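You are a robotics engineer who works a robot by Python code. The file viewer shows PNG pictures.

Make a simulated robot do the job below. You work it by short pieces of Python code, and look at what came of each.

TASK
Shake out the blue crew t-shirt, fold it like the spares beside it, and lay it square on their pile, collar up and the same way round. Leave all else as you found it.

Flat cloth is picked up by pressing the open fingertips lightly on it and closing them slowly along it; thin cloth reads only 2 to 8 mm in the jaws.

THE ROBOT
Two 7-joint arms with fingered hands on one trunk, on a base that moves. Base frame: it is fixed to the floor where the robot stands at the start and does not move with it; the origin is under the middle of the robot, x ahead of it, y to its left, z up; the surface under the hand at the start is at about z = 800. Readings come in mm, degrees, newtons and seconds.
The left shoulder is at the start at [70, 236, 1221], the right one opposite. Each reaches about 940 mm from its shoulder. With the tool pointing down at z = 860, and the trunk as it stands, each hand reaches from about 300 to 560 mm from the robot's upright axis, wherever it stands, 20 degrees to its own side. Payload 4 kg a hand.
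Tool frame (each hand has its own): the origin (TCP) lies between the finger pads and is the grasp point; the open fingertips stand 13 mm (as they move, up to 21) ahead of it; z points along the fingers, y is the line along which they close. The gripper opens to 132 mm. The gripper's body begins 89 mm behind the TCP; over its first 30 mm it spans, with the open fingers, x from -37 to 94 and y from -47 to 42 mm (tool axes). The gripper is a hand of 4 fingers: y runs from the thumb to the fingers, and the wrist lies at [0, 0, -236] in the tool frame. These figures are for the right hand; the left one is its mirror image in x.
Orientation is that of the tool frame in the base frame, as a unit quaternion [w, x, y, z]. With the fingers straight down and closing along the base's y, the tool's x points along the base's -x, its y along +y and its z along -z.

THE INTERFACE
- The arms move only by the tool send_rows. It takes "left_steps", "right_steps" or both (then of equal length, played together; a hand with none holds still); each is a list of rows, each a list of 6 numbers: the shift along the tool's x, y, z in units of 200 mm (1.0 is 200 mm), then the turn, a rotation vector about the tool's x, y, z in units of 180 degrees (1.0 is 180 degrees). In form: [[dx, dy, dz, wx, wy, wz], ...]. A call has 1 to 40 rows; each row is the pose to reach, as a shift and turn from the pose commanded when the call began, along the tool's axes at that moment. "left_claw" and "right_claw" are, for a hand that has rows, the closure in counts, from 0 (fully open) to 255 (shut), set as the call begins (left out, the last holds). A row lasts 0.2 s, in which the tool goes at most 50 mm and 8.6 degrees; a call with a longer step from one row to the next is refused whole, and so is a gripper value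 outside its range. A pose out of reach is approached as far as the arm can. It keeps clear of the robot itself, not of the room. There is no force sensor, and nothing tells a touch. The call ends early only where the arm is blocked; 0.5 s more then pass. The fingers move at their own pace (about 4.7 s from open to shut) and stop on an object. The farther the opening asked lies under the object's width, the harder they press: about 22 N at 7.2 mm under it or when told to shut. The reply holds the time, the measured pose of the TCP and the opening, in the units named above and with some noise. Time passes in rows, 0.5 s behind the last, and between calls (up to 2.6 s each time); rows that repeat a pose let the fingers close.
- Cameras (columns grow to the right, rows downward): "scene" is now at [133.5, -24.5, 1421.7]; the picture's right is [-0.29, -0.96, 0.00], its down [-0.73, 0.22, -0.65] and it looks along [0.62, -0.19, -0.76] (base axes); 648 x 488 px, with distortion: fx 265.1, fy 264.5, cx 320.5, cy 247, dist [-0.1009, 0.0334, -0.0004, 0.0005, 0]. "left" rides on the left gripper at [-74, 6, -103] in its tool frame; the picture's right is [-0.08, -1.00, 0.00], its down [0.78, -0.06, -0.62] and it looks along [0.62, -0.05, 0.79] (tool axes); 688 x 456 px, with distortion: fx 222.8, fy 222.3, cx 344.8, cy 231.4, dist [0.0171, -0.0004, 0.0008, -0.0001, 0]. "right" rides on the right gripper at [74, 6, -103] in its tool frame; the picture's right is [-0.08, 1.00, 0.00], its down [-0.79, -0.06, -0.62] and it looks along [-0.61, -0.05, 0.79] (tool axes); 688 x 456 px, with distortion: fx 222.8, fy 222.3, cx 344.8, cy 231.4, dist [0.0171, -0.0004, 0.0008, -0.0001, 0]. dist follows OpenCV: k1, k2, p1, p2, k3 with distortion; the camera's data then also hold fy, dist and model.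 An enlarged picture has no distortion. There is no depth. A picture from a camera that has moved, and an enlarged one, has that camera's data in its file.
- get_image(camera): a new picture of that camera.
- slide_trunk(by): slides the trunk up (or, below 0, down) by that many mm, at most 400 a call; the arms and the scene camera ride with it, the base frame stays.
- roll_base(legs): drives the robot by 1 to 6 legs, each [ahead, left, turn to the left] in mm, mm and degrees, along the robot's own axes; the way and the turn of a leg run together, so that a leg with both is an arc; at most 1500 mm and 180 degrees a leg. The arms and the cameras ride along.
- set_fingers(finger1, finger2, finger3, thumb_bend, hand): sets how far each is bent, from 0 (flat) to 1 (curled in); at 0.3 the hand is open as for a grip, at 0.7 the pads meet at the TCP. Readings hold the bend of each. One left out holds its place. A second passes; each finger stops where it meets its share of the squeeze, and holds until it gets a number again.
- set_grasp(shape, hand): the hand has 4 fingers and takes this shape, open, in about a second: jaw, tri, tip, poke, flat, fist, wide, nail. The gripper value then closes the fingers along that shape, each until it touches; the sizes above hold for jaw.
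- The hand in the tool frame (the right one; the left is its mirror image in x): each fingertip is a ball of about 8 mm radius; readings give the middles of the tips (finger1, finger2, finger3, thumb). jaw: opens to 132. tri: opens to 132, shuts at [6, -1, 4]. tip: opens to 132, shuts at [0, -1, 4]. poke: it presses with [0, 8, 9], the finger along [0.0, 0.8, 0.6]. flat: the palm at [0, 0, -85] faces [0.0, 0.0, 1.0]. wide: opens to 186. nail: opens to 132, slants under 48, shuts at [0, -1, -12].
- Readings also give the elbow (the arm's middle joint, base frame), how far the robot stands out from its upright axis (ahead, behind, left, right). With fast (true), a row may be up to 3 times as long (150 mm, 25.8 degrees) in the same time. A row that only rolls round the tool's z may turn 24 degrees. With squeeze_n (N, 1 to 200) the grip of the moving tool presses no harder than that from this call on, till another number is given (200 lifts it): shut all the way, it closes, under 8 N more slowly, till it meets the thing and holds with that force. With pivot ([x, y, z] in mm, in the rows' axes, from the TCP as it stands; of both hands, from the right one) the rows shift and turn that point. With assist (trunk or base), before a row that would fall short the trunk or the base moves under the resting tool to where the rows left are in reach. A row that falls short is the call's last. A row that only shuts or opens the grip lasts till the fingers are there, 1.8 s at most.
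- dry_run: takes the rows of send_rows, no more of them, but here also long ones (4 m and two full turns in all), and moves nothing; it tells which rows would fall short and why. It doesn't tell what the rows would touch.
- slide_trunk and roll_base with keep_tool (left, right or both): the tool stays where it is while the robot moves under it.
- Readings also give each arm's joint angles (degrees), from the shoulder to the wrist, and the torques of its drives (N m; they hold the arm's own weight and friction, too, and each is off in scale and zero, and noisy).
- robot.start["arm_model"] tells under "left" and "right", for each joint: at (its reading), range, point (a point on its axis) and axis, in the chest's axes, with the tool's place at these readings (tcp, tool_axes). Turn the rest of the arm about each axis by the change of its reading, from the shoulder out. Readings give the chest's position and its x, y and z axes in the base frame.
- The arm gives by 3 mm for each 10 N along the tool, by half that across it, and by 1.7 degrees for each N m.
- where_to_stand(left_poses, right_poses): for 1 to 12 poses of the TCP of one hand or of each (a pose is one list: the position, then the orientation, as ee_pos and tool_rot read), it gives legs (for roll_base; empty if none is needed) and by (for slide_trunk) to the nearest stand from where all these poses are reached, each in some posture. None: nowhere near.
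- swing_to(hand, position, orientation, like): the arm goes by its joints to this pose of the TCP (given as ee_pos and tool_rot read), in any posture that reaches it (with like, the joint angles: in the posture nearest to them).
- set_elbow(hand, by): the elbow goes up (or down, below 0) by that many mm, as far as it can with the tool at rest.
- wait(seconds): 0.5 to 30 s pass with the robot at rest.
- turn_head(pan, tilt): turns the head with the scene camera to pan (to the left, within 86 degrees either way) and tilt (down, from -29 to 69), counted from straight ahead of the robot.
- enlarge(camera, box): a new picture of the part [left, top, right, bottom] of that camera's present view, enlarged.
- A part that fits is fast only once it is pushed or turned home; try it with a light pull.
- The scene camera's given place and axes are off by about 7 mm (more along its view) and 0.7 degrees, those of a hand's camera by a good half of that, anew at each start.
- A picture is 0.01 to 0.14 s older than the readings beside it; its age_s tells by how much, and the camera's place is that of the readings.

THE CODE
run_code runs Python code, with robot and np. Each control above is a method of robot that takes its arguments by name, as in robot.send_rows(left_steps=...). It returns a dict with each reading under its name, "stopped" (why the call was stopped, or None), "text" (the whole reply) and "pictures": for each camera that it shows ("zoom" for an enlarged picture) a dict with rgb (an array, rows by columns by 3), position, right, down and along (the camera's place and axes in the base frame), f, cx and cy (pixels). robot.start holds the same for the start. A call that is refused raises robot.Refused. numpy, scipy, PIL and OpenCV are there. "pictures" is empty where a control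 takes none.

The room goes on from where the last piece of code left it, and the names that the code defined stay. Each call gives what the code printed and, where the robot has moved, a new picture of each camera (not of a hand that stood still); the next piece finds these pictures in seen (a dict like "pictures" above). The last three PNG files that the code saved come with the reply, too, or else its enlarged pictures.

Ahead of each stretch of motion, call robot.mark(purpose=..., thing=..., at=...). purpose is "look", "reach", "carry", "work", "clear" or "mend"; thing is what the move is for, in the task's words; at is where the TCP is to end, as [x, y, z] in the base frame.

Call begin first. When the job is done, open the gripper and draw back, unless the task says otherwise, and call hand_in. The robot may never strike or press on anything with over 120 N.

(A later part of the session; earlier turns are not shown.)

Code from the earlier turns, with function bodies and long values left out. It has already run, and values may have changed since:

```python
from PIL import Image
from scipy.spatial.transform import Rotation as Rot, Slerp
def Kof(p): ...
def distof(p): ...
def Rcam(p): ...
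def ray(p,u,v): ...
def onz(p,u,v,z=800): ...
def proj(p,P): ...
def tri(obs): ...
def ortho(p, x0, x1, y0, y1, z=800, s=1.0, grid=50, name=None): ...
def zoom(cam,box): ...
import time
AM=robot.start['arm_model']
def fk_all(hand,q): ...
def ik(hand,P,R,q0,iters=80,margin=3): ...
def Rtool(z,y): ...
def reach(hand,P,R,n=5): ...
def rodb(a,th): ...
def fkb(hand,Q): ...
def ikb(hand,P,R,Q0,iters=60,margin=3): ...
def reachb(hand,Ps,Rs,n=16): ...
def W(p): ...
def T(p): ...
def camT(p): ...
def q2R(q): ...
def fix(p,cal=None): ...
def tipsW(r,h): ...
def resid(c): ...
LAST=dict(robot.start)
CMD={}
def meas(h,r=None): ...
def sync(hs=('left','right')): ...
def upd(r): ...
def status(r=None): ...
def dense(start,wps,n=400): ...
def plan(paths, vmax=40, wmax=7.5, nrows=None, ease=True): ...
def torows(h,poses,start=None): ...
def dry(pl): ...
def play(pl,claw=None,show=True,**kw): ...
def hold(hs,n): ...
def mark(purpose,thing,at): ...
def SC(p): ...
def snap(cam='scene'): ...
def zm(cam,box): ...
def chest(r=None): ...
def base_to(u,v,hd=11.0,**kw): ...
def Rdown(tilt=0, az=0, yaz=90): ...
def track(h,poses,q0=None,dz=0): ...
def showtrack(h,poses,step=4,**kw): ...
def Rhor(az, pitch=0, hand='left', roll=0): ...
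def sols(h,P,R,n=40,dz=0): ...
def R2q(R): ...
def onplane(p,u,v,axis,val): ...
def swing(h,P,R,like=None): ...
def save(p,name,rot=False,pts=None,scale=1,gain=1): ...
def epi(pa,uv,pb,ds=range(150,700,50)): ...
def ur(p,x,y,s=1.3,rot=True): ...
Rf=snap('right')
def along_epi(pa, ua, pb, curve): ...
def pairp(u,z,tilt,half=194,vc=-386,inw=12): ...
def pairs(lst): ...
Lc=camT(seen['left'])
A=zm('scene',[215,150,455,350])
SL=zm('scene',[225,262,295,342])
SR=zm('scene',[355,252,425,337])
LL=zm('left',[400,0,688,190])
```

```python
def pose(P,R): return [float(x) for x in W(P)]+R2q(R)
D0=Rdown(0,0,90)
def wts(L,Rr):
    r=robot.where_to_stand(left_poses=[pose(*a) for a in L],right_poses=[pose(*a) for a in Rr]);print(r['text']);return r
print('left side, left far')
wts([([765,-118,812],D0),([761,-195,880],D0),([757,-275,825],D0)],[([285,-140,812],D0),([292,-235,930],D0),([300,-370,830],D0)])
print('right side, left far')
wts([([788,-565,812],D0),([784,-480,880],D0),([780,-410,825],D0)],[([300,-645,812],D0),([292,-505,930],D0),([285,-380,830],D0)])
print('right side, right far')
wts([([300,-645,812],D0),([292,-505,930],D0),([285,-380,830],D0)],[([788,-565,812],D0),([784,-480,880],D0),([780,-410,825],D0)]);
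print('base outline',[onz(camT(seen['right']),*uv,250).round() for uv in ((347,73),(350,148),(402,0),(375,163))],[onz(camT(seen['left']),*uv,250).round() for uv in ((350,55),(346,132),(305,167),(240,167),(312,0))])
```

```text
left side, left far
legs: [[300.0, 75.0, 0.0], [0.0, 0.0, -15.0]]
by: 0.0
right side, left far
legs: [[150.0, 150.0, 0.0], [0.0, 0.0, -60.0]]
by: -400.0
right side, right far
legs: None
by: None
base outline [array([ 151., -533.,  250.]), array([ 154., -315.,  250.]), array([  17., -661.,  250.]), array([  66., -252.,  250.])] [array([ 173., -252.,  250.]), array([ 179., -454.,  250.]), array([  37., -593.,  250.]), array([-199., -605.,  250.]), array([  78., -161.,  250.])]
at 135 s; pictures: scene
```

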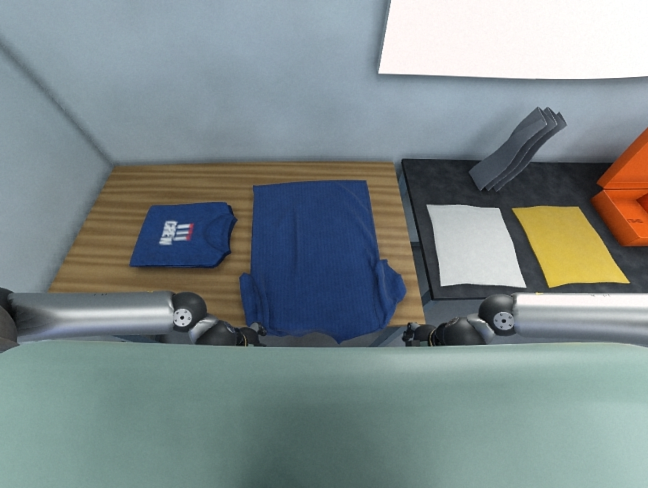

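```python
import itertools
def Rz(a): return Rot.from_rotvec([0,0,np.radians(a)]).as_matrix()
SEEDS=np.array([[110,35,-120,95,-55,5,0],[60,55,-115,120,-10,-45,0],[90,70,-100,125,-40,-20,0],[130,30,-110,110,-70,20,0]],float)
def boxd(p):
    d=np.maximum(np.maximum(np.array([-150,-200,-270])-p,p-np.array([155,200,110])),0);return np.linalg.norm(d,axis=-1)
def score(stands,tasks):
    # stands: (u,v,heading(table frame),trunk); tasks: hand -> list of (P,R). returns joint margin, chest clearance
    S=np.array(stands,float);N=len(S);out=np.full(N,99.);det={}
    Rs=np.array([Rz(s[2]) for s in S]);C=np.c_[S[:,:2],1220+S[:,3]]
    for h,ts in tasks.items():
        lo,hi=np.array(AM[h]['range']).T;res=[]
        for P,R in ts:
            Pl=np.einsum('nji,nj->ni',Rs,np.array(P,float)-C);Rl=Rs.transpose(0,2,1)@R;k=len(SEEDS)
            Q0=np.tile(SEEDS,(N,1));Pl=np.repeat(Pl,k,0);Rl=np.repeat(Rl,k,0)
            _,Rc,_,ax=fkb(h,Q0);y0=Rc[:,:,1];y1=Rl[:,:,1]
            Q0[:,6]=np.degrees(np.arctan2(np.einsum('ni,ni->n',np.cross(y0,y1),ax[:,6]),np.einsum('ni,ni->n',y0,y1)))
            Q,ep,er=ikb(h,Pl,Rl,Q0,iters=35,margin=6)
            p,_,pts,_=fkb(h,Q)
            cl=np.min([boxd(pts[:,4]),boxd(pts[:,5]),boxd(pts[:,6]),boxd((pts[:,3]+pts[:,4])/2)],0)-55
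            sh=np.linalg.norm(pts[:,5]-pts[:,1],axis=1)
            sc=np.minimum(cl,680-sh);sc[(ep>2)|(er>1)]=-99
            res.append(sc.reshape(N,k).max(1))
        det[h]=np.array(res).T;out=np.minimum(out,det[h].min(1))
    return out,det
def best(stands,tasks,n=8):
    stands=[s for s in stands if np.hypot(s[0]-266,s[1]+685)>345]
    sc,det=score(stands,tasks)
    for i in np.argsort(-sc)[:n]: print(stands[i],round(sc[i]),{h:d[i].round().tolist() for h,d in det.items()})
t0=time.time()
TL={'left':[([760,-120,812],Rdown(7,-20,90)),([752,-275,830],Rdown(20,-30,90))],'right':[([285,-140,812],Rdown(5,90,90)),([300,-370,830],D0)]}
best(list(itertools.product((-20,20,60,100),range(-200,201,50),(-30,-45,-60),(0,80,160))),TL)
TR={'left':[([783,-565,812],Rdown(7,-20,90)),([775,-410,830],D0)],'right':[([300,-645,812],D0),([285,-380,830],Rdown(20,90,90))]}
best(list(itertools.product((-20,20,60,100),range(-500,-99,50),(-30,-45,-60),(0,80,160))),TR)
print(time.time()-t0)
```

```text
(20, 50, -60, 0) 99 {'left': [128.0, 108.0], 'right': [101.0, 145.0]}
(60, 100, -60, 0) 99 {'left': [139.0, 104.0], 'right': [124.0, 152.0]}
(100, 100, -60, 80) 99 {'left': [138.0, 100.0], 'right': [108.0, 152.0]}
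(100, 100, -60, 0) 99 {'left': [170.0, 130.0], 'right': [104.0, 182.0]}
(100, 150, -60, 0) 93 {'left': [142.0, 93.0], 'right': [147.0, 151.0]}
(60, 50, -60, 80) 85 {'left': [130.0, 107.0], 'right': [85.0, 148.0]}
(20, 0, -45, 0) 84 {'left': [104.0, 84.0], 'right': [88.0, 223.0]}
(60, 50, -45, 0) 81 {'left': [115.0, 81.0], 'right': [95.0, 223.0]}
(60, -250, -60, 0) 69 {'left': [69.0, 132.0], 'right': [184.0, 69.0]}
(100, -200, -60, 0) 65 {'left': [65.0, 143.0], 'right': [191.0, 92.0]}
(100, -250, -60, 80) 53 {'left': [69.0, 137.0], 'right': [181.0, 53.0]}
(100, -250, -60, 0) 49 {'left': [98.0, 167.0], 'right': [216.0, 49.0]}
(20, -300, -60, 0) 46 {'left': [65.0, 114.0], 'right': [169.0, 46.0]}
(60, -300, -45, 0) 45 {'left': [45.0, 108.0], 'right': [201.0, 50.0]}
(100, -250, -45, 0) 43 {'left': [43.0, 119.0], 'right': [202.0, 57.0]}
(100, -300, -60, 160) 41 {'left': [59.0, 115.0], 'right': [154.0, 41.0]}
3.3088090419769287
at 135 s; pictures: none, as the robot has not moved
```

```python
TB={h:TL[h]+TR[h] for h in TL}
best(list(itertools.product((0,30,60,90),range(-250,51,30),(-55,-65,-75,-85),(-30,0,60))),TB,6)
```

```text
(90, -250, -55, 60) -55 {'left': [203.0, 248.0, 54.0, 124.0], 'right': [-55.0, 9.0, 201.0, 60.0]}
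(60, -250, -55, 60) -55 {'left': [177.0, 223.0, 32.0, 99.0], 'right': [-55.0, 26.0, 178.0, 77.0]}
(90, 20, -55, -30) -99 {'left': [196.0, 168.0, -99.0, -99.0], 'right': [46.0, 212.0, 64.0, 204.0]}
(90, 20, -55, 0) -99 {'left': [186.0, 160.0, -99.0, -99.0], 'right': [46.0, 215.0, 56.0, 195.0]}
(90, 20, -55, 60) -99 {'left': [162.0, 137.0, -99.0, -99.0], 'right': [47.0, 212.0, 37.0, 171.0]}
(90, 20, -65, -30) -99 {'left': [222.0, 202.0, -99.0, 23.0], 'right': [32.0, 206.0, 23.0, 164.0]}
at 135 s; pictures: none, as the robot has not moved
```

```python
TH_={'left':[([790,-215,812],Rdown(5,0,180)),([860,-215,830],Rdown(25,0,180))],'right':[([803,-465,812],Rdown(5,0,180)),([873,-465,830],Rdown(25,0,180))]}
for tz in (235,150,60):
    print('trunk',tz)
    best(list(itertools.product((40,70,100),range(-100,151,30),(-50,-60,-70),(tz,))),TL,2)
    best(list(itertools.product((40,70,100),range(-400,-149,30),(-50,-60,-70),(tz,))),TR,2)
    best(list(itertools.product((90,120,150),(-340,),(3,),(tz,))),TH_,3)
```

```text
trunk 235
(100, -10, -60, 235) 78 {'left': [89.0, 78.0], 'right': [81.0, 112.0]}
(100, 20, -70, 235) 71 {'left': [97.0, 88.0], 'right': [85.0, 71.0]}
(100, -340, -70, 235) 49 {'left': [55.0, 93.0], 'right': [88.0, 49.0]}
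(100, -370, -60, 235) 46 {'left': [46.0, 86.0], 'right': [121.0, 49.0]}
(90, -340, 3, 235) -99 {'left': [-99.0, -99.0], 'right': [-99.0, -99.0]}
(120, -340, 3, 235) -99 {'left': [-99.0, -99.0], 'right': [-99.0, -99.0]}
(150, -340, 3, 235) -99 {'left': [-99.0, -21.0], 'right': [-99.0, -11.0]}
trunk 150
(100, 80, -70, 150) 89 {'left': [133.0, 109.0], 'right': [89.0, 92.0]}
(70, 50, -60, 150) 80 {'left': [102.0, 80.0], 'right': [90.0, 121.0]}
(100, -250, -70, 150) 62 {'left': [65.0, 124.0], 'right': [109.0, 62.0]}
(100, -280, -60, 150) 51 {'left': [54.0, 114.0], 'right': [154.0, 51.0]}
(150, -340, 3, 150) 19 {'left': [19.0, 25.0], 'right': [30.0, 36.0]}
(120, -340, 3, 150) -5 {'left': [-5.0, -0.0], 'right': [4.0, 11.0]}
(90, -340, 3, 150) -99 {'left': [-99.0, -99.0], 'right': [-99.0, -15.0]}
trunk 60
(70, 80, -60, 60) 99 {'left': [134.0, 103.0], 'right': [103.0, 149.0]}
(100, 110, -60, 60) 99 {'left': [142.0, 101.0], 'right': [114.0, 155.0]}
(100, -190, -70, 60) 71 {'left': [71.0, 143.0], 'right': [123.0, 90.0]}
(70, -220, -70, 60) 68 {'left': [68.0, 131.0], 'right': [117.0, 73.0]}
(150, -340, 3, 60) 58 {'left': [58.0, 65.0], 'right': [70.0, 77.0]}
(120, -340, 3, 60) 31 {'left': [31.0, 38.0], 'right': [43.0, 50.0]}
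(90, -340, 3, 60) 3 {'left': [3.0, 10.0], 'right': [15.0, 22.0]}
at 135 s; pictures: none, as the robot has not moved
```

```python
Rc_=snap('right');Lc=snap('left');C,RC=chest()
print([ (onz(Rc_,*uv,250)-C).round()[:2] for uv in ((465,80),(500,72),(528,85),(447,140))],[(onz(Lc,*uv,250)-C).round()[:2] for uv in ((222,55),(165,52),(240,140))])
def tostand(P,R,stand,dz=0):
    # pose that the hand must have now, so that it is at (P,R) once the base is at stand and the trunk has slid by dz
    C,RC=chest();hd=LAST['robot x, y, heading'][2]-11;Rn=Rz(hd);Rs=Rz(stand[2])
    loc=Rs.T@(np.array(P,float)-[stand[0],stand[1],0]);return Rn@loc+[C[0],C[1],-dz],Rn@Rs.T@R
STL=(70,75,-60)
gl=tostand([755,-120,915],Rdown(7,-20,90),STL,-195);gr=tostand([285,-145,915],Rdown(5,90,90),STL,-195)
print(gl[0],gr[0])
pl=plan({'left':[([250,-130,980],Rdown(5,0,172)),gl],'right':[([230,-540,975],Rdown(5,60,170)),gr]})
showtrack('left',pl['left']);showtrack('right',pl['right']);d=dry(pl)
```

```text
[array([ -81., -117.]), array([-167., -129.]), array([-255.,  -93.]), array([-78.,  52.])] [array([-63., 101.]), array([-201.,   95.]), array([ -79., -124.])]
[ 422.3  115.7 1110. ] [ 206.7 -302.7 1110. ]
0 [ 138.5 -209.1  906.4] [ 39.8  56.8 -95.3 129.7 -50.5 -48.1 -39.3] err 0.0 0.0 elbow [ 113.9  131.5 1287.4]
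4 [ 248.8 -131.2  979.1] [ 57.5  59.  -88.3 128.5 -76.3 -33.6 -32.7] err 0.0 0.0 elbow [ 151.5  139.4 1345.8]
8 [ 342.7  -24.  1046.8] [ 68.2  68.  -81.9 116.2 -80.8 -17.6 -62.2] err 0.0 0.0 elbow [ 126.8  168.2 1400.6]
12 [ 416.4  102.4 1104.9] [ 87.6  70.2 -93.8  94.1 -81.   -7.3 -95.4] err 0.0 0.0 elbow [ 124.3  174.  1447.2]
13 [ 422.3  115.7 1110. ] [ 89.2  70.  -95.   91.5 -81.   -6.5 -98.8] err 0.0 0.0 elbow [ 125.5  173.5 1450.6]
max err 0.03767603873053727 0.010047274828900724
0 [ 137.7 -603.3  907.6] [  52.2   66.4 -110.8  130.2  -38.1  -40.6  -48.1] err 0.0 0.0 elbow [  96.6 -919.8 1344.9]
4 [ 230.  -541.   974.2] [  67.2   46.1 -101.7  128.2  -71.4  -31.2   -3. ] err 0.0 0.0 elbow [ 212.6 -842.8 1347.7]
8 [ 227.3 -442.8 1041.6] [  79.    24.8 -100.2  128.   -81.   -16.8   31.8] err 0.0 0.0 elbow [ 294.4 -732.  1387.9]
12 [ 209.7 -316.3 1104.2] [ 88.7   2.1 -96.2 117.  -80.9  -1.3  53.7] err 0.0 0.0 elbow [ 321.8 -595.9 1444.6]
13 [ 206.7 -302.7 1110. ] [ 89.4  -0.1 -95.6 115.2 -81.    0.   55.2] err 0.0 0.0 elbow [ 321.  -582.3 1449. ]
max err 0.2417954831323049 0.030891208909471175
every row is in reach
left fingertips at the last pose, as now bent (base frame): [[393.0, 220.0, 1108.0], [342.0, 214.0, 1103.0], [378.0, 177.0, 1102.0], [441.0, 179.0, 1108.0]]
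right fingertips at the last pose, as now bent (base frame): [[229.0, -270.0, 1107.0], [236.0, -249.0, 1107.0], [244.0, -227.0, 1107.0], [287.0, -266.0, 1104.0]]
at 135 s; pictures: scene
```

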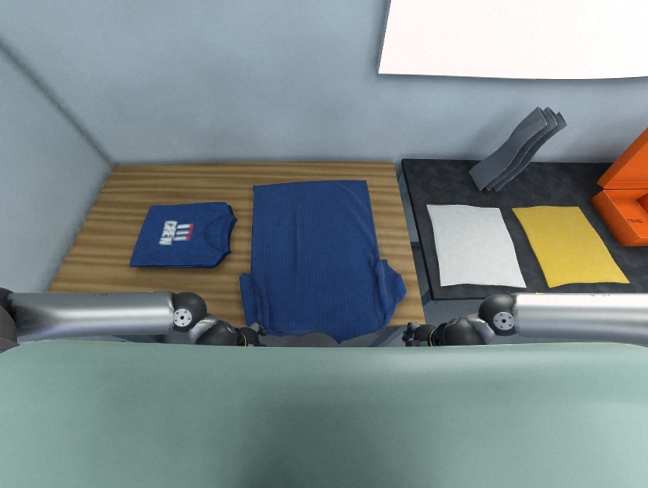

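```python
mark('reach','blue crew t-shirt left side',[755,-120,915])
play(pl,claw={'left':150,'right':150},show=False)
base_to(STL[0],STL[1],11+STL[2])
upd(robot.slide_trunk(by=-195));sync()
upd(robot.turn_head(pan=22,tilt=48));status()
```

```text
t 142.6 stopped None base [56.4, 88.4, -49.2] chestT [  74.4   72.6 1453.9]
left P [ 754.5 -122.2 1110.5] cmd [ 754.5 -122.2 1110.5] z [0.11, -0.04, -0.99] y [0.0, 1.0, -0.04] open 53.9 q [94.8, 70.9, -101.5, 93.8, -79.7, -5.2, -97.2]
right P [ 284.3 -146.3 1109.7] cmd [ 284.3 -146.3 1109.7] z [0.0, 0.09, -1.0] y [-0.0, 1.0, 0.09] open 53.9 q [99.8, -1.7, -104.0, 118.2, -68.5, 4.4, 58.9]
t 146.7 stopped None base [56.5, 88.4, -49.2] chestT [  74.9   73.5 1259.9]
left P [ 755.7 -121.6  915.3] cmd [ 755.2 -121.6  915.8] z [0.11, -0.04, -0.99] y [0.0, 1.0, -0.04] open 53.9 q [94.5, 70.8, -101.3, 93.6, -79.6, -5.2, -97.4]
right P [ 285.3 -146.1  914.7] cmd [ 285.2 -146.1  915.2] z [0.0, 0.09, -1.0] y [-0.0, 1.0, 0.09] open 53.9 q [99.8, -1.8, -104.1, 118.0, -68.5, 4.4, 58.7]
at 147 s; pictures: scene, right, left
```

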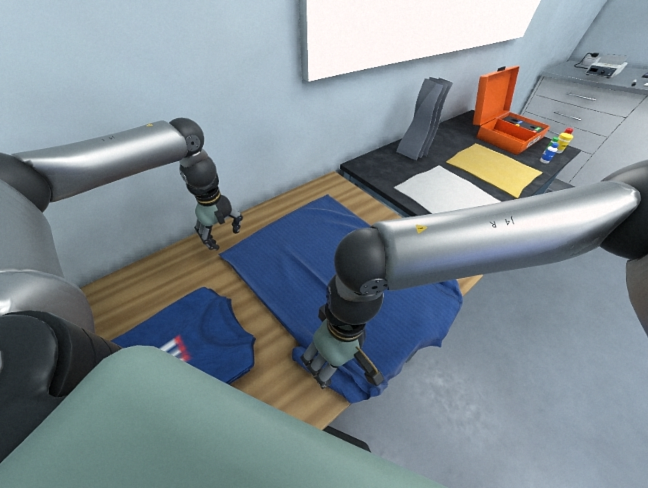

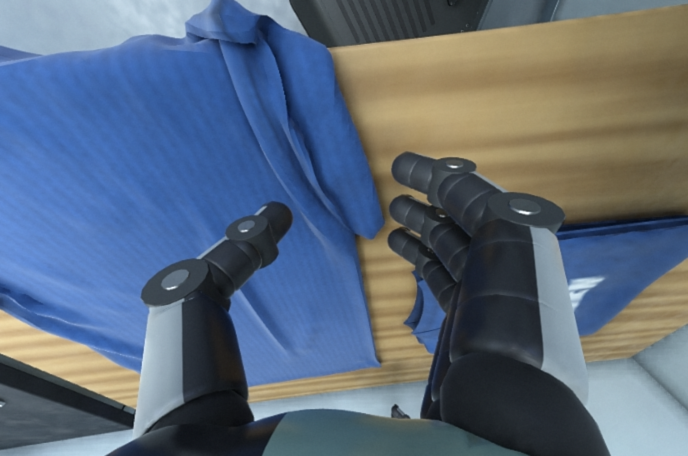

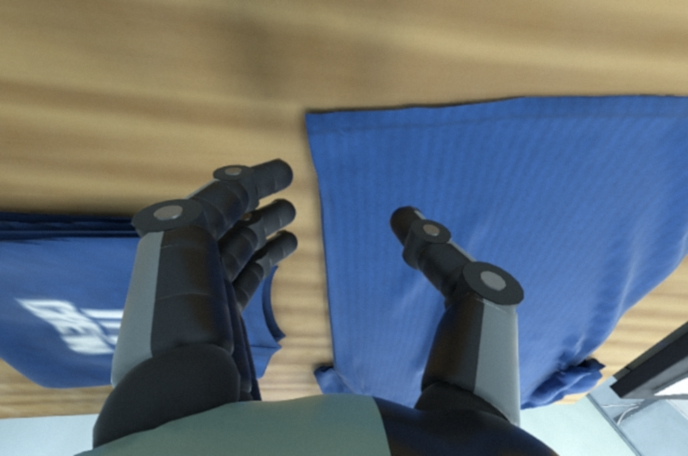

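```python
Lc=camT(seen['left']);Rc_=camT(seen['right']);Sc=SC(seen['scene'])
a=ortho(Lc,620,860,-300,0,z=803,s=2,grid=50);b=ortho(Rc_,140,440,-320,-20,z=808,s=2,grid=50)
Image.fromarray(a).save('a.png');Image.fromarray(b).save('b.png')
ortho(Sc,100,900,-760,-20,z=803,s=0.9,name='o.png')
print('corner',onz(Lc,306,113,803),onz(Sc,220,254,803),onz(Rc_,380,365,803),tri([(Lc,306,113),(Sc,220,254)]))
print('near edge',onz(Rc_,330,47,800),onz(Rc_,680,7,800))
```

```text
corner [801.2 -88.6 803. ] [ 793.2 -100.5  803. ] [781.6 -90.1 803. ] (array([799.5, -94.6, 798.5]), array([6.7, 6.7]))
near edge [ 205.2 -140.4  800. ] [204.5 122.7 800. ]
at 147 s; pictures: a.png, b.png, o.png
```

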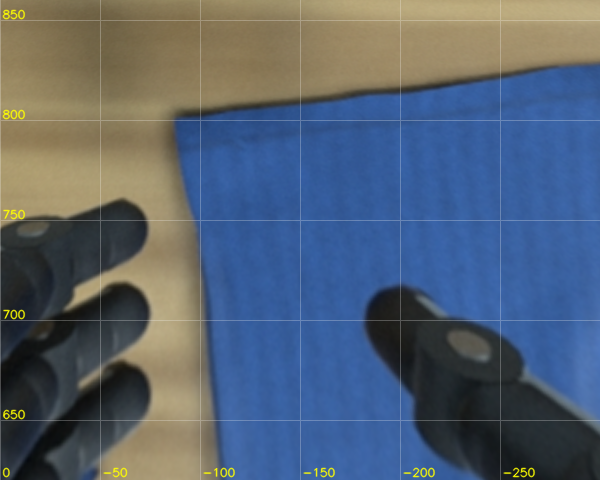

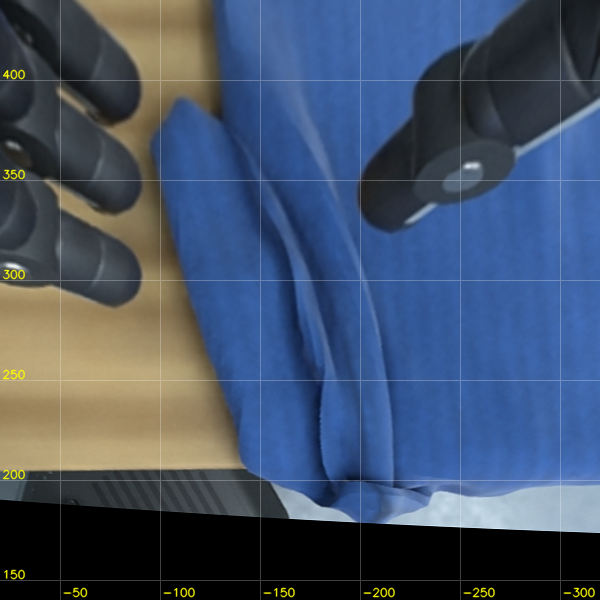

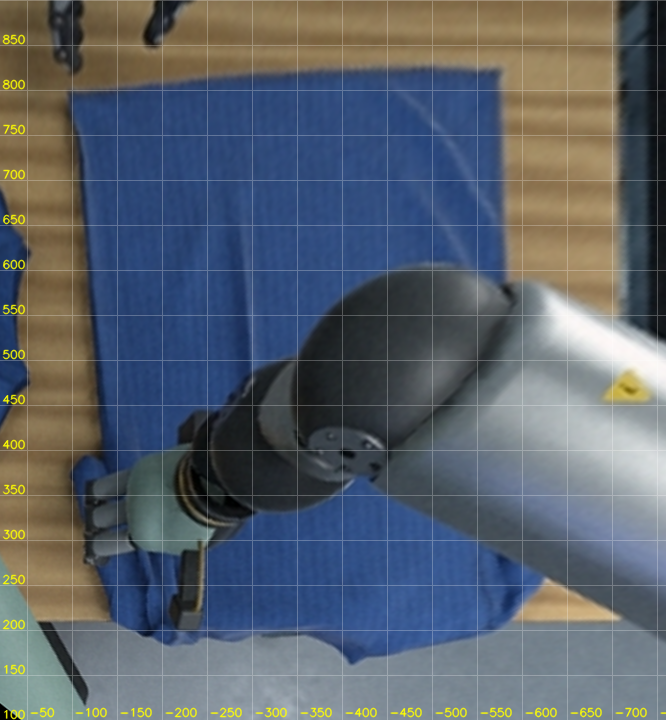

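```python
RLp=Rdown(2,-80,94);RRp=Rdown(4,-78,103)
pl=plan({'left':[([762,-112,850],RLp),([762,-112,811.5],RLp)],'right':[([262,-136,852],RRp),([262,-136,814],RRp)]},vmax=22)
d=dry(pl)
if 'every row is in reach' in d['text']:
    mark('reach','blue crew t-shirt left side',[762,-112,811]);play(pl,claw={'left':152,'right':165})
    print(T(tipsW(LAST,'left')),T(tipsW(LAST,'right')))
```

```text
every row is in reach
left fingertips at the last pose, as now bent (base frame): [[783.0, 75.0, 804.0], [761.0, 69.0, 804.0], [739.0, 63.0, 805.0], [780.0, -1.0, 808.0]]
right fingertips at the last pose, as now bent (base frame): [[248.0, -62.0, 806.0], [269.0, -52.0, 806.0], [290.0, -43.0, 806.0], [298.0, -117.0, 813.0]]
t 148.6 stopped None base [56.5, 88.4, -49.2] chestT [  73.1   74.5 1260.4]
left P [ 762.8 -111.8  817.1] cmd [ 762.  -112.   811.5] z [0.01, -0.02, -1.0] y [-0.07, 1.0, -0.02] open 54.1 q [82.4, 66.3, -103.3, 80.3, -67.9, 0.2, -101.3]
right P [ 261.2 -135.   815.1] cmd [ 262. -136.  814.] z [0.02, -0.07, -1.0] y [-0.22, 0.97, -0.07] open 46.2 q [91.8, -12.0, -117.6, 115.6, -66.9, -12.7, 52.4]
[[ 783.   -75.2  810.7]
 [ 760.5  -76.7  811.4]
 [ 738.   -79.   811.2]
 [ 766.1 -149.3  813.7]] [[ 232.5 -109.9  807.8]
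 [ 253.5 -105.7  808.2]
 [ 276.6 -101.   807.9]
 [ 269.  -167.2  813. ]]
at 149 s; pictures: scene, right, left
```

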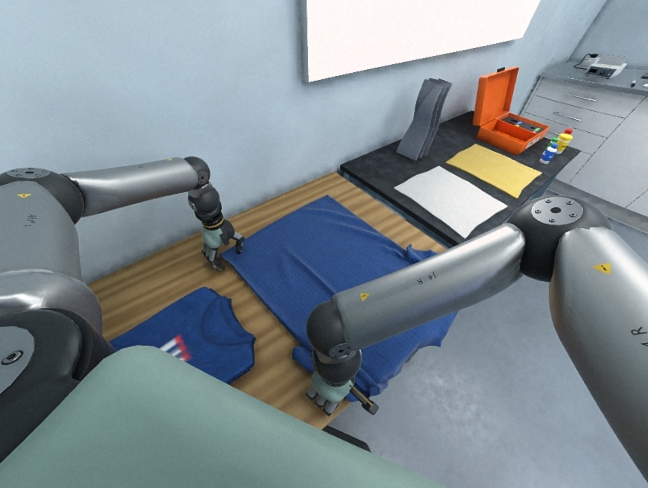

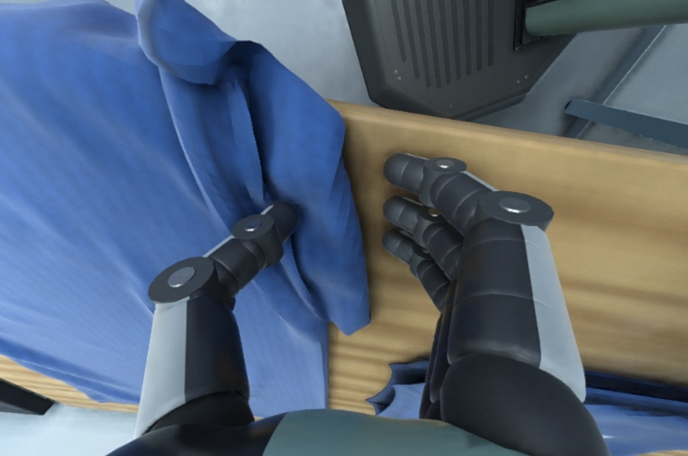

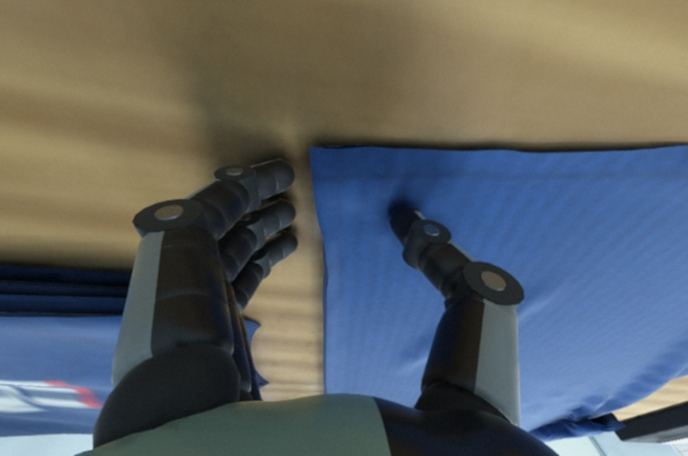

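```python
pl={'left':[(CMD['left'][0]+[0,0,2.5],CMD['left'][1])]*7,'right':[CMD['right']]*7}
play(pl,claw={'left':253,'right':253})
print(LAST['left_fingertips'],LAST['right_fingertips'])
```

```text
t 150.5 stopped None base [56.5, 88.3, -49.2] chestT [  73.9   73.7 1259.8]
left P [ 762.8 -114.3  817. ] cmd [ 762. -112.  814.] z [0.01, -0.04, -1.0] y [-0.07, 1.0, -0.04] open 25.3 q [82.3, 66.9, -103.1, 80.9, -67.2, 0.4, -101.3]
right P [ 262.1 -136.2  814.5] cmd [ 262. -136.  814.] z [0.02, -0.07, -1.0] y [-0.22, 0.97, -0.08] open 9.9 q [91.9, -12.2, -117.7, 115.7, -67.1, -13.1, 52.8]
[[-22.4, 14.2, 5.3], [0.0, 18.7, 5.1], [23.7, 15.9, 4.8], [-0.2, -25.7, 4.1]] [[22.8, 8.1, 4.5], [0.1, 7.0, 5.7], [-23.8, 7.1, 6.4], [-0.3, -21.3, 3.5]]
at 151 s; pictures: scene, right, left
```

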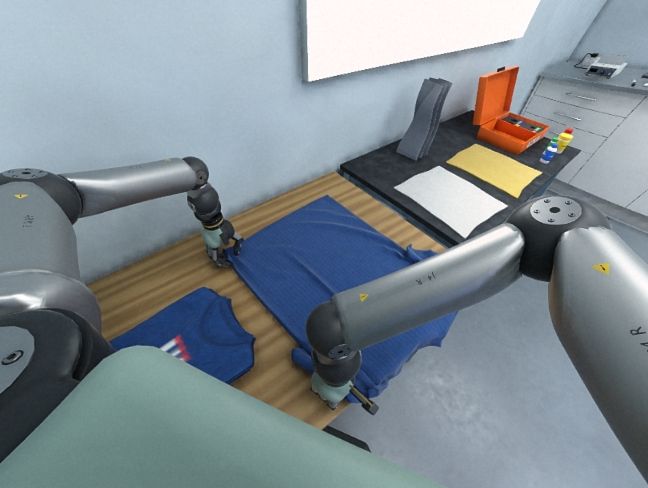

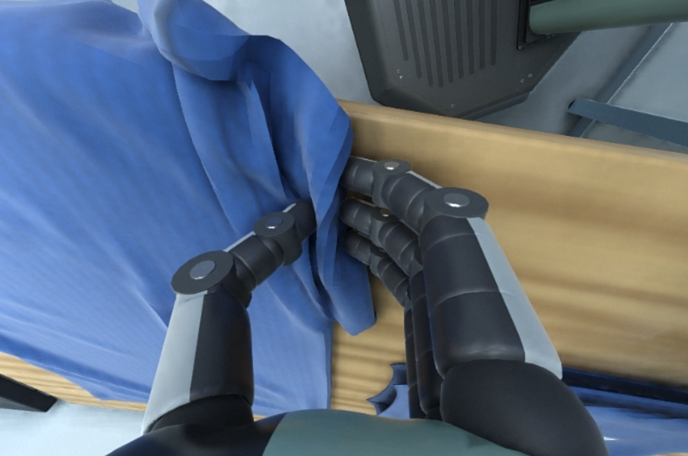

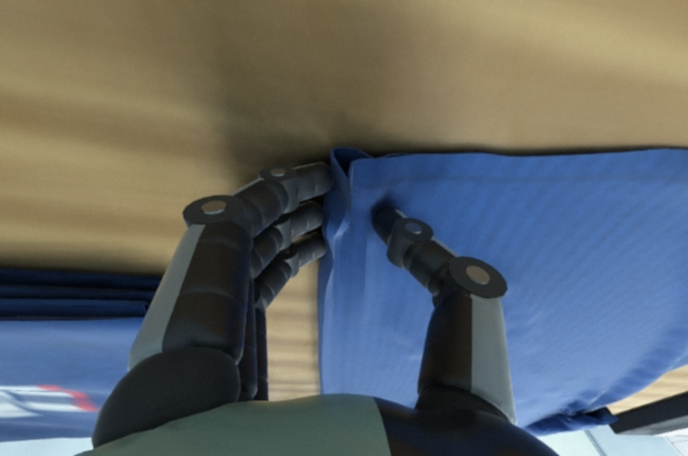

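```python
pl={h:[(CMD[h][0]+[0,0,dz*(i+1)/5],CMD[h][1]) for i in range(5)] for h,dz in (('left',2.8),('right',1.5))}
play(pl)
print(LAST['left_fingertips'],LAST['right_fingertips'])
```

```text
t 154.6 stopped None base [56.5, 88.4, -49.2] chestT [  75.1   73.3 1260.1]
left P [ 762.6 -112.5  816.8] cmd [ 762.  -112.   816.8] z [0.0, -0.03, -1.0] y [-0.07, 1.0, -0.03] open 4.8 q [82.4, 66.7, -103.1, 80.9, -67.9, 0.3, -101.3]
right P [ 262.  -136.5  814.9] cmd [ 262.  -136.   815.5] z [0.02, -0.07, -1.0] y [-0.22, 0.97, -0.07] open 0.9 q [91.9, -11.9, -117.6, 115.8, -67.0, -12.8, 52.6]
[[-23.2, -10.6, 0.0], [0.6, 0.2, 4.1], [23.0, -8.4, 1.2], [-0.3, -16.2, 1.9]] [[22.7, -7.9, 0.9], [0.4, 5.0, 6.9], [-23.0, -9.0, 1.4], [-0.1, -12.7, 1.9]]
at 155 s; pictures: scene, right, left
```

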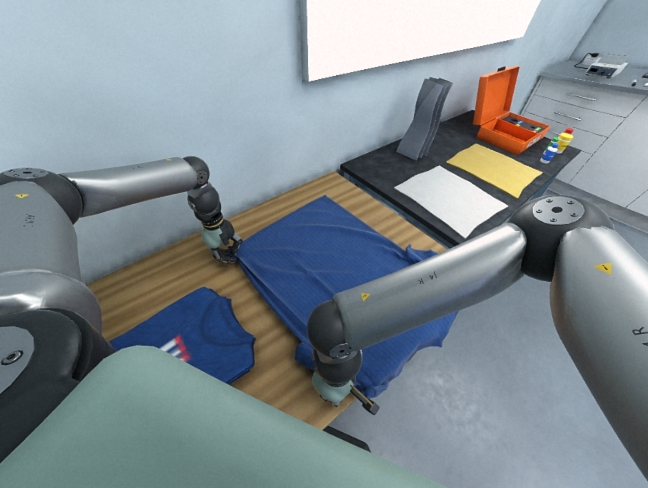

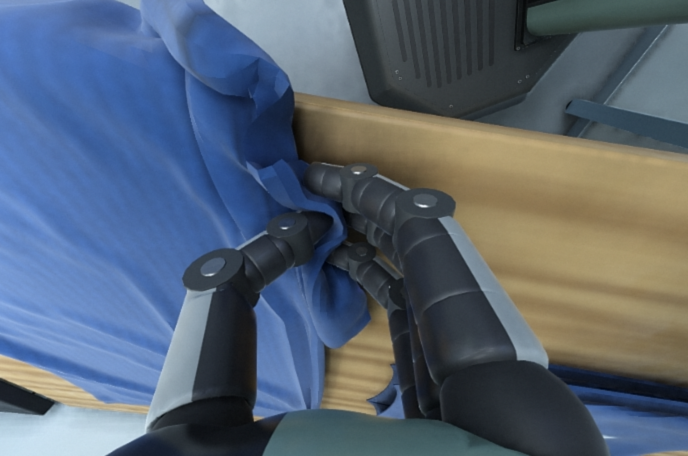

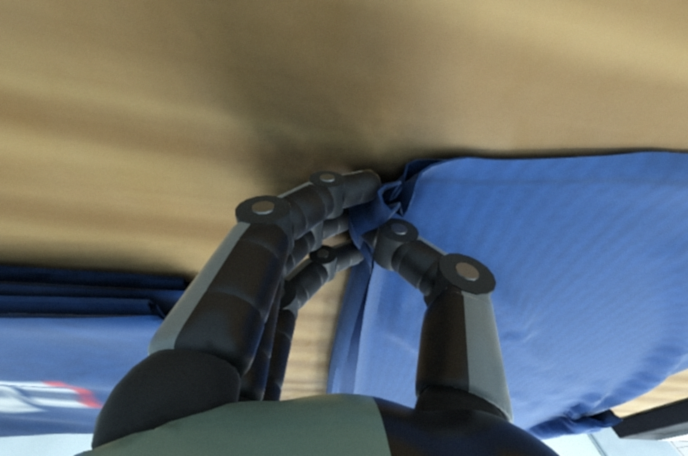

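```python
pl=plan({'left':[([763,-128,850],Rdown(3,-60,94)),([765,-188,876],Rdown(6,-30,94)),([768,-230,864],Rdown(8,-10,94)),([770,-250,840],Rdown(8,0,94))],
         'right':[([262,-156,875],Rdown(2,-78,100)),([267,-230,935],Rdown(0,0,96)),([273,-310,908],Rdown(6,90,94)),([276,-348,858],Rdown(10,90,93))]},vmax=22)
d=dry(pl)
if 'every row is in reach' in d['text']:
    mark('work','blue crew t-shirt left side',[276,-348,858]);play(pl)
    print(LAST['left_fingertips'],LAST['right_fingertips'])
    ortho(snap(),100,900,-760,-20,z=805,s=1,name='o.png')
```

```text
every row is in reach
left fingertips at the last pose, as now bent (base frame): [[829.0, -103.0, 843.0], [804.0, -98.0, 835.0], [784.0, -113.0, 835.0], [808.0, -114.0, 839.0]]
right fingertips at the last pose, as now bent (base frame): [[317.0, -302.0, 855.0], [336.0, -284.0, 853.0], [361.0, -291.0, 856.0], [340.0, -302.0, 854.0]]
t 158.3 stopped None base [56.5, 88.4, -49.2] chestT [  74.8   71.4 1259.4]
left P [ 770.5 -250.9  839.4] cmd [ 770. -250.  840.] z [0.14, -0.0, -0.99] y [-0.07, 1.0, -0.01] open 4.6 q [85.6, 44.5, -103.9, 61.8, -71.4, -2.9, -97.5]
right P [ 275.9 -348.4  857. ] cmd [ 276. -348.  858.] z [-0.0, 0.17, -0.99] y [-0.06, 0.98, 0.17] open 0.0 q [96.4, 15.7, -115.7, 96.1, -62.2, 12.7, 17.0]
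[[-23.2, -10.6, 0.0], [0.2, 2.4, 5.1], [23.0, -8.4, 1.2], [-0.1, -14.1, 1.2]] [[22.6, -9.1, 0.6], [0.5, 5.5, 6.9], [-23.0, -9.0, 1.4], [0.0, -12.5, 2.3]]
at 158 s; pictures: scene, right, left, o.png
```

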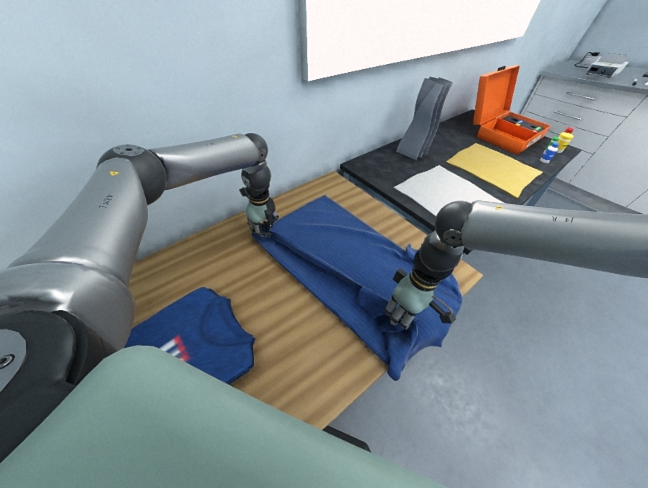

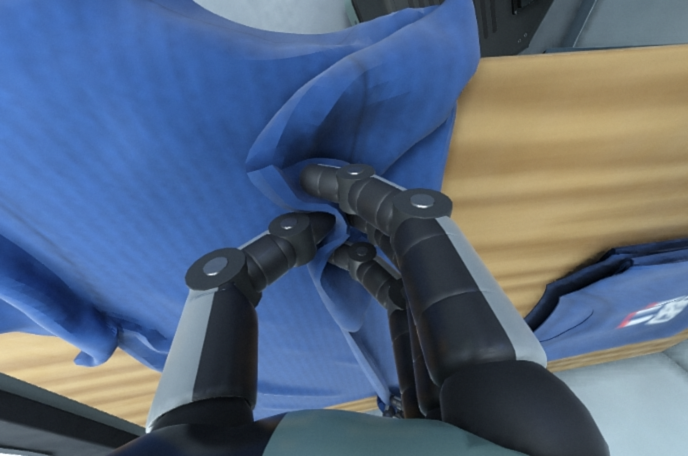

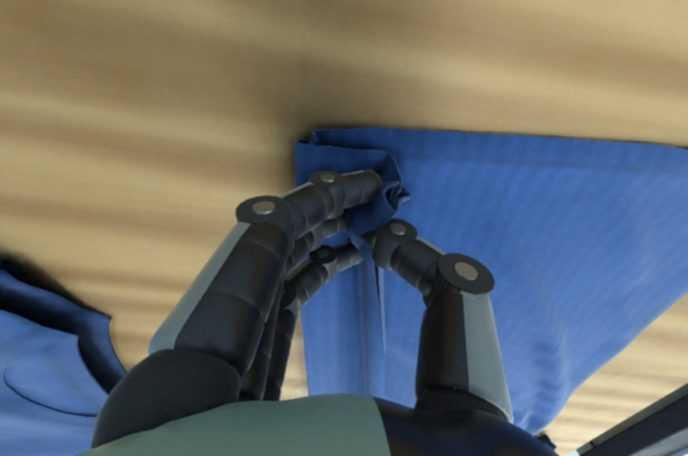

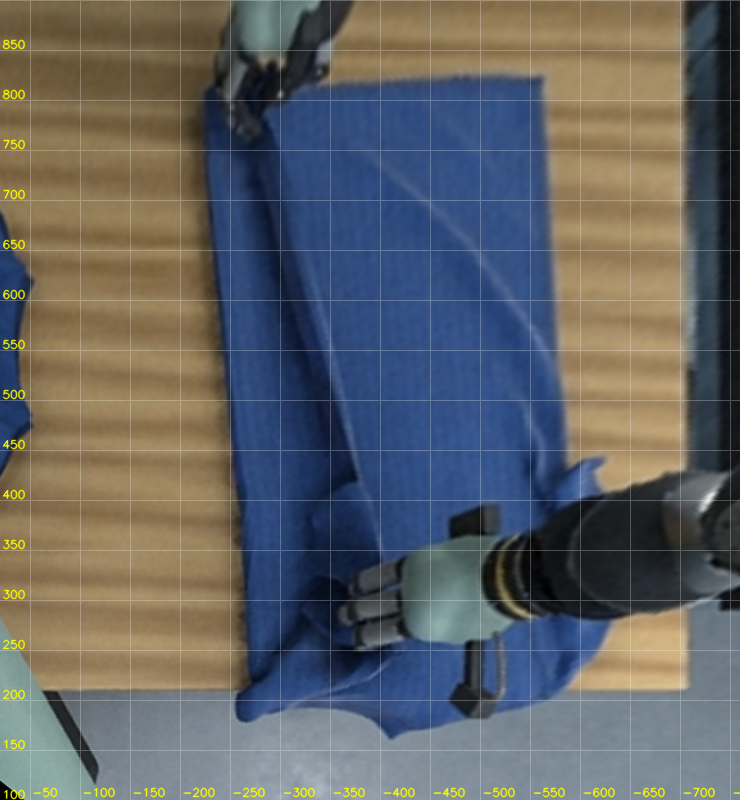

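```python
Lc=snap('left');Rc_=snap('right');Zs=zm('scene',[230,170,490,390])
a=ortho(Lc,600,880,-480,-130,z=808,s=1.6,grid=50);b=ortho(Rc_,140,420,-620,-180,z=806,s=1.6,grid=50)
Image.fromarray(np.hstack([a,b])).save('a.png');save(Zs,'b.png',gain=1.4,scale=1.4)
print('fold at hem',onz(Lc,296,143,815),onz(Lc,314,130,803),'fold at edge',onz(Rc_,456,105,810))
```

```text
fold at hem [ 805.4 -217.5  815. ] [ 812.3 -226.1  803. ] fold at edge [ 227.6 -266.6  810. ]
at 159 s; pictures: a.png, b.png
```

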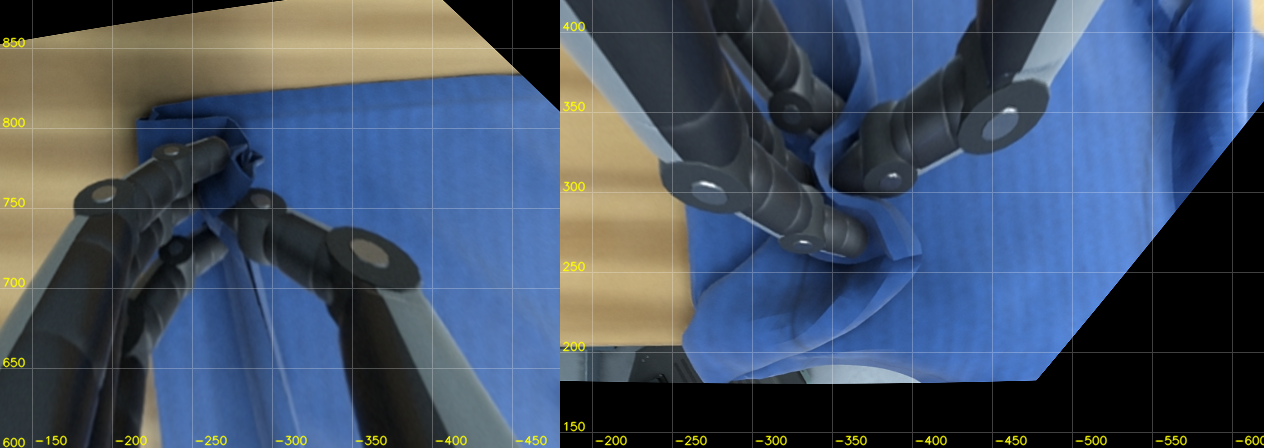

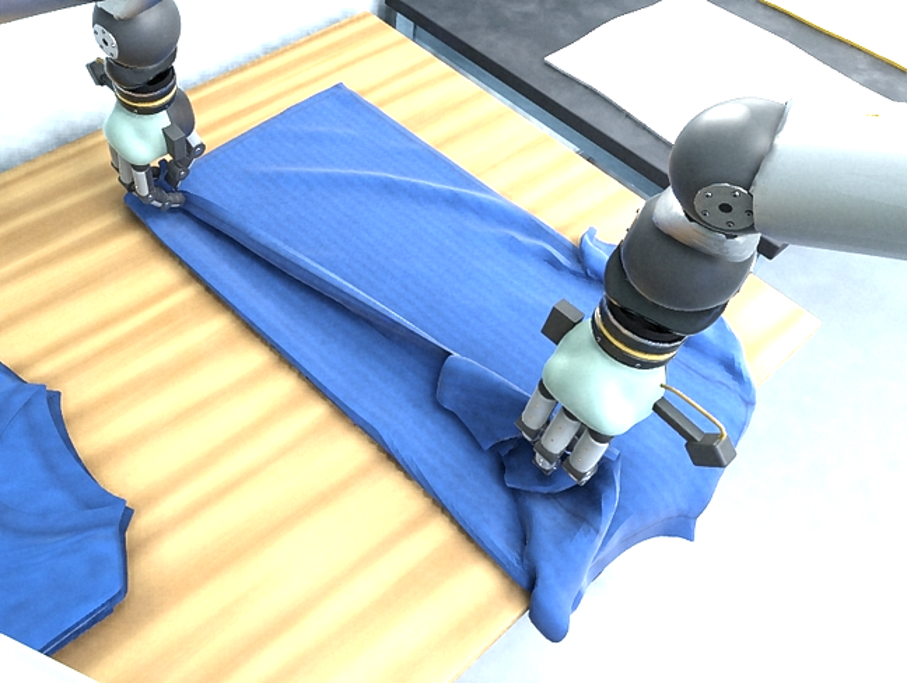

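```python
pl=plan({'left':[([768,-215,862],Rdown(6,-30,94)),([767,-194,852],Rdown(8,60,94)),([768,-196,830],Rdown(8,60,94))],
         'right':[([273,-305,900],Rdown(6,90,94)),([271,-278,885],Rdown(6,90,94)),([272,-286,843],Rdown(6,90,94))]},vmax=18)
d=dry(pl)
if 'every row is in reach' in d['text']:
    mark('work','blue crew t-shirt left side',[272,-286,843]);play(pl)
    ortho(snap(),100,900,-760,-20,z=805,s=1,name='o.png')
```

```text
every row is in reach
left fingertips at the last pose, as now bent (base frame): [[817.0, -50.0, 830.0], [792.0, -44.0, 825.0], [772.0, -60.0, 826.0], [796.0, -61.0, 827.0]]
right fingertips at the last pose, as now bent (base frame): [[302.0, -244.0, 842.0], [320.0, -223.0, 836.0], [346.0, -231.0, 841.0], [325.0, -241.0, 839.0]]
t 160.8 stopped None base [56.5, 88.4, -49.2] chestT [  74.7   71.7 1259.8]
left P [ 768.6 -196.7  829.1] cmd [ 768. -196.  830.] z [0.07, 0.12, -0.99] y [-0.07, 0.99, 0.12] open 4.4 q [89.4, 44.5, -115.1, 61.7, -73.0, 5.8, -97.4]
right P [ 272.  -286.6  842.5] cmd [ 272. -286.  843.] z [-0.0, 0.11, -0.99] y [-0.07, 0.99, 0.11] open 0.0 q [94.8, 11.9, -115.3, 105.4, -62.1, 3.3, 27.9]
at 161 s; pictures: scene, right, left, o.png
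```

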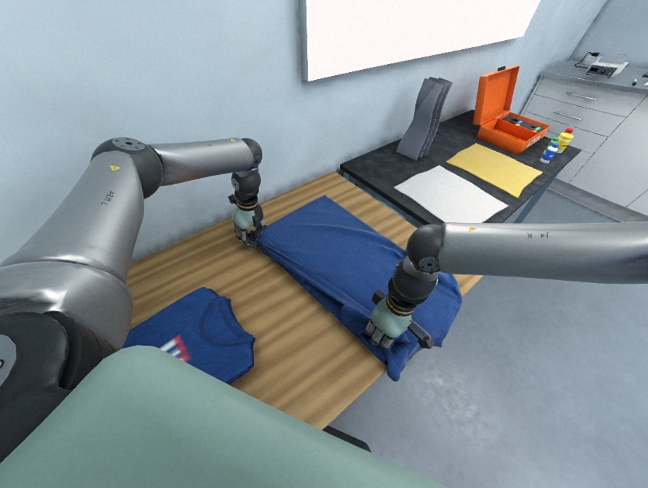

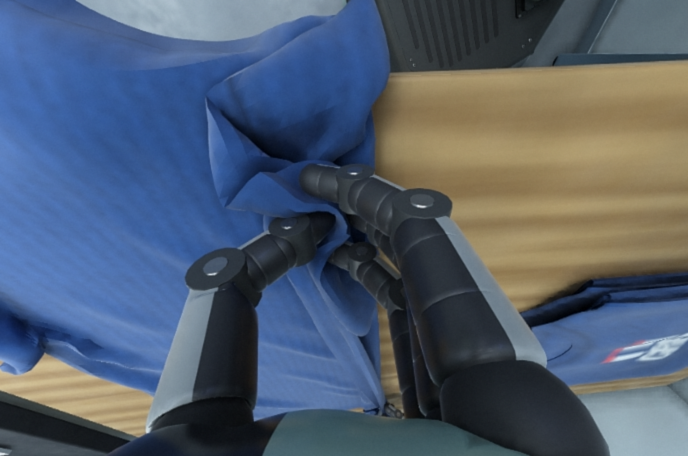

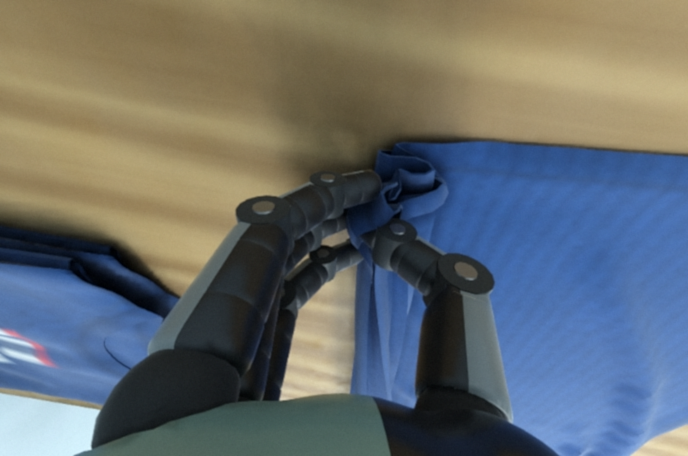

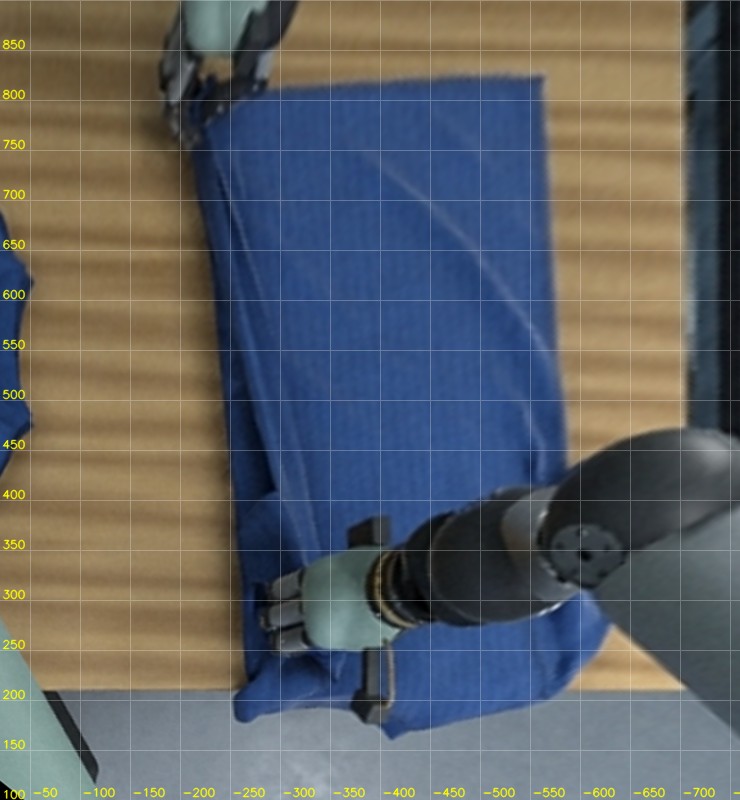

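```python
pl=plan({'left':[([766,-183,868],Rdown(5,0,94)),([764,-146,864],Rdown(3,-40,94))],
         'right':[([268,-248,908],Rdown(3,90,95)),([264,-190,912],Rdown(0,0,97))]},vmax=20)
mark('mend','blue crew t-shirt left side',[264,-190,912]);play(pl)
Zs=zm('scene',[200,170,480,400]);save(Zs,'b.png',gain=1.4,scale=1.4)
```

```text
t 163.2 stopped None base [56.5, 88.4, -49.2] chestT [  75.2   72.6 1258.9]
left P [ 764.6 -147.3  863.3] cmd [ 764. -146.  864.] z [0.04, -0.03, -1.0] y [-0.07, 1.0, -0.04] open 4.4 q [93.9, 63.3, -111.0, 82.2, -70.5, 1.8, -96.7]
right P [ 264.2 -190.3  911. ] cmd [ 264. -190.  912.] z [-0.0, 0.0, -1.0] y [-0.12, 0.99, 0.0] open 0.0 q [101.7, 2.0, -106.7, 121.1, -70.1, 1.7, 50.5]
at 163 s; pictures: scene, right, left, b.png
```

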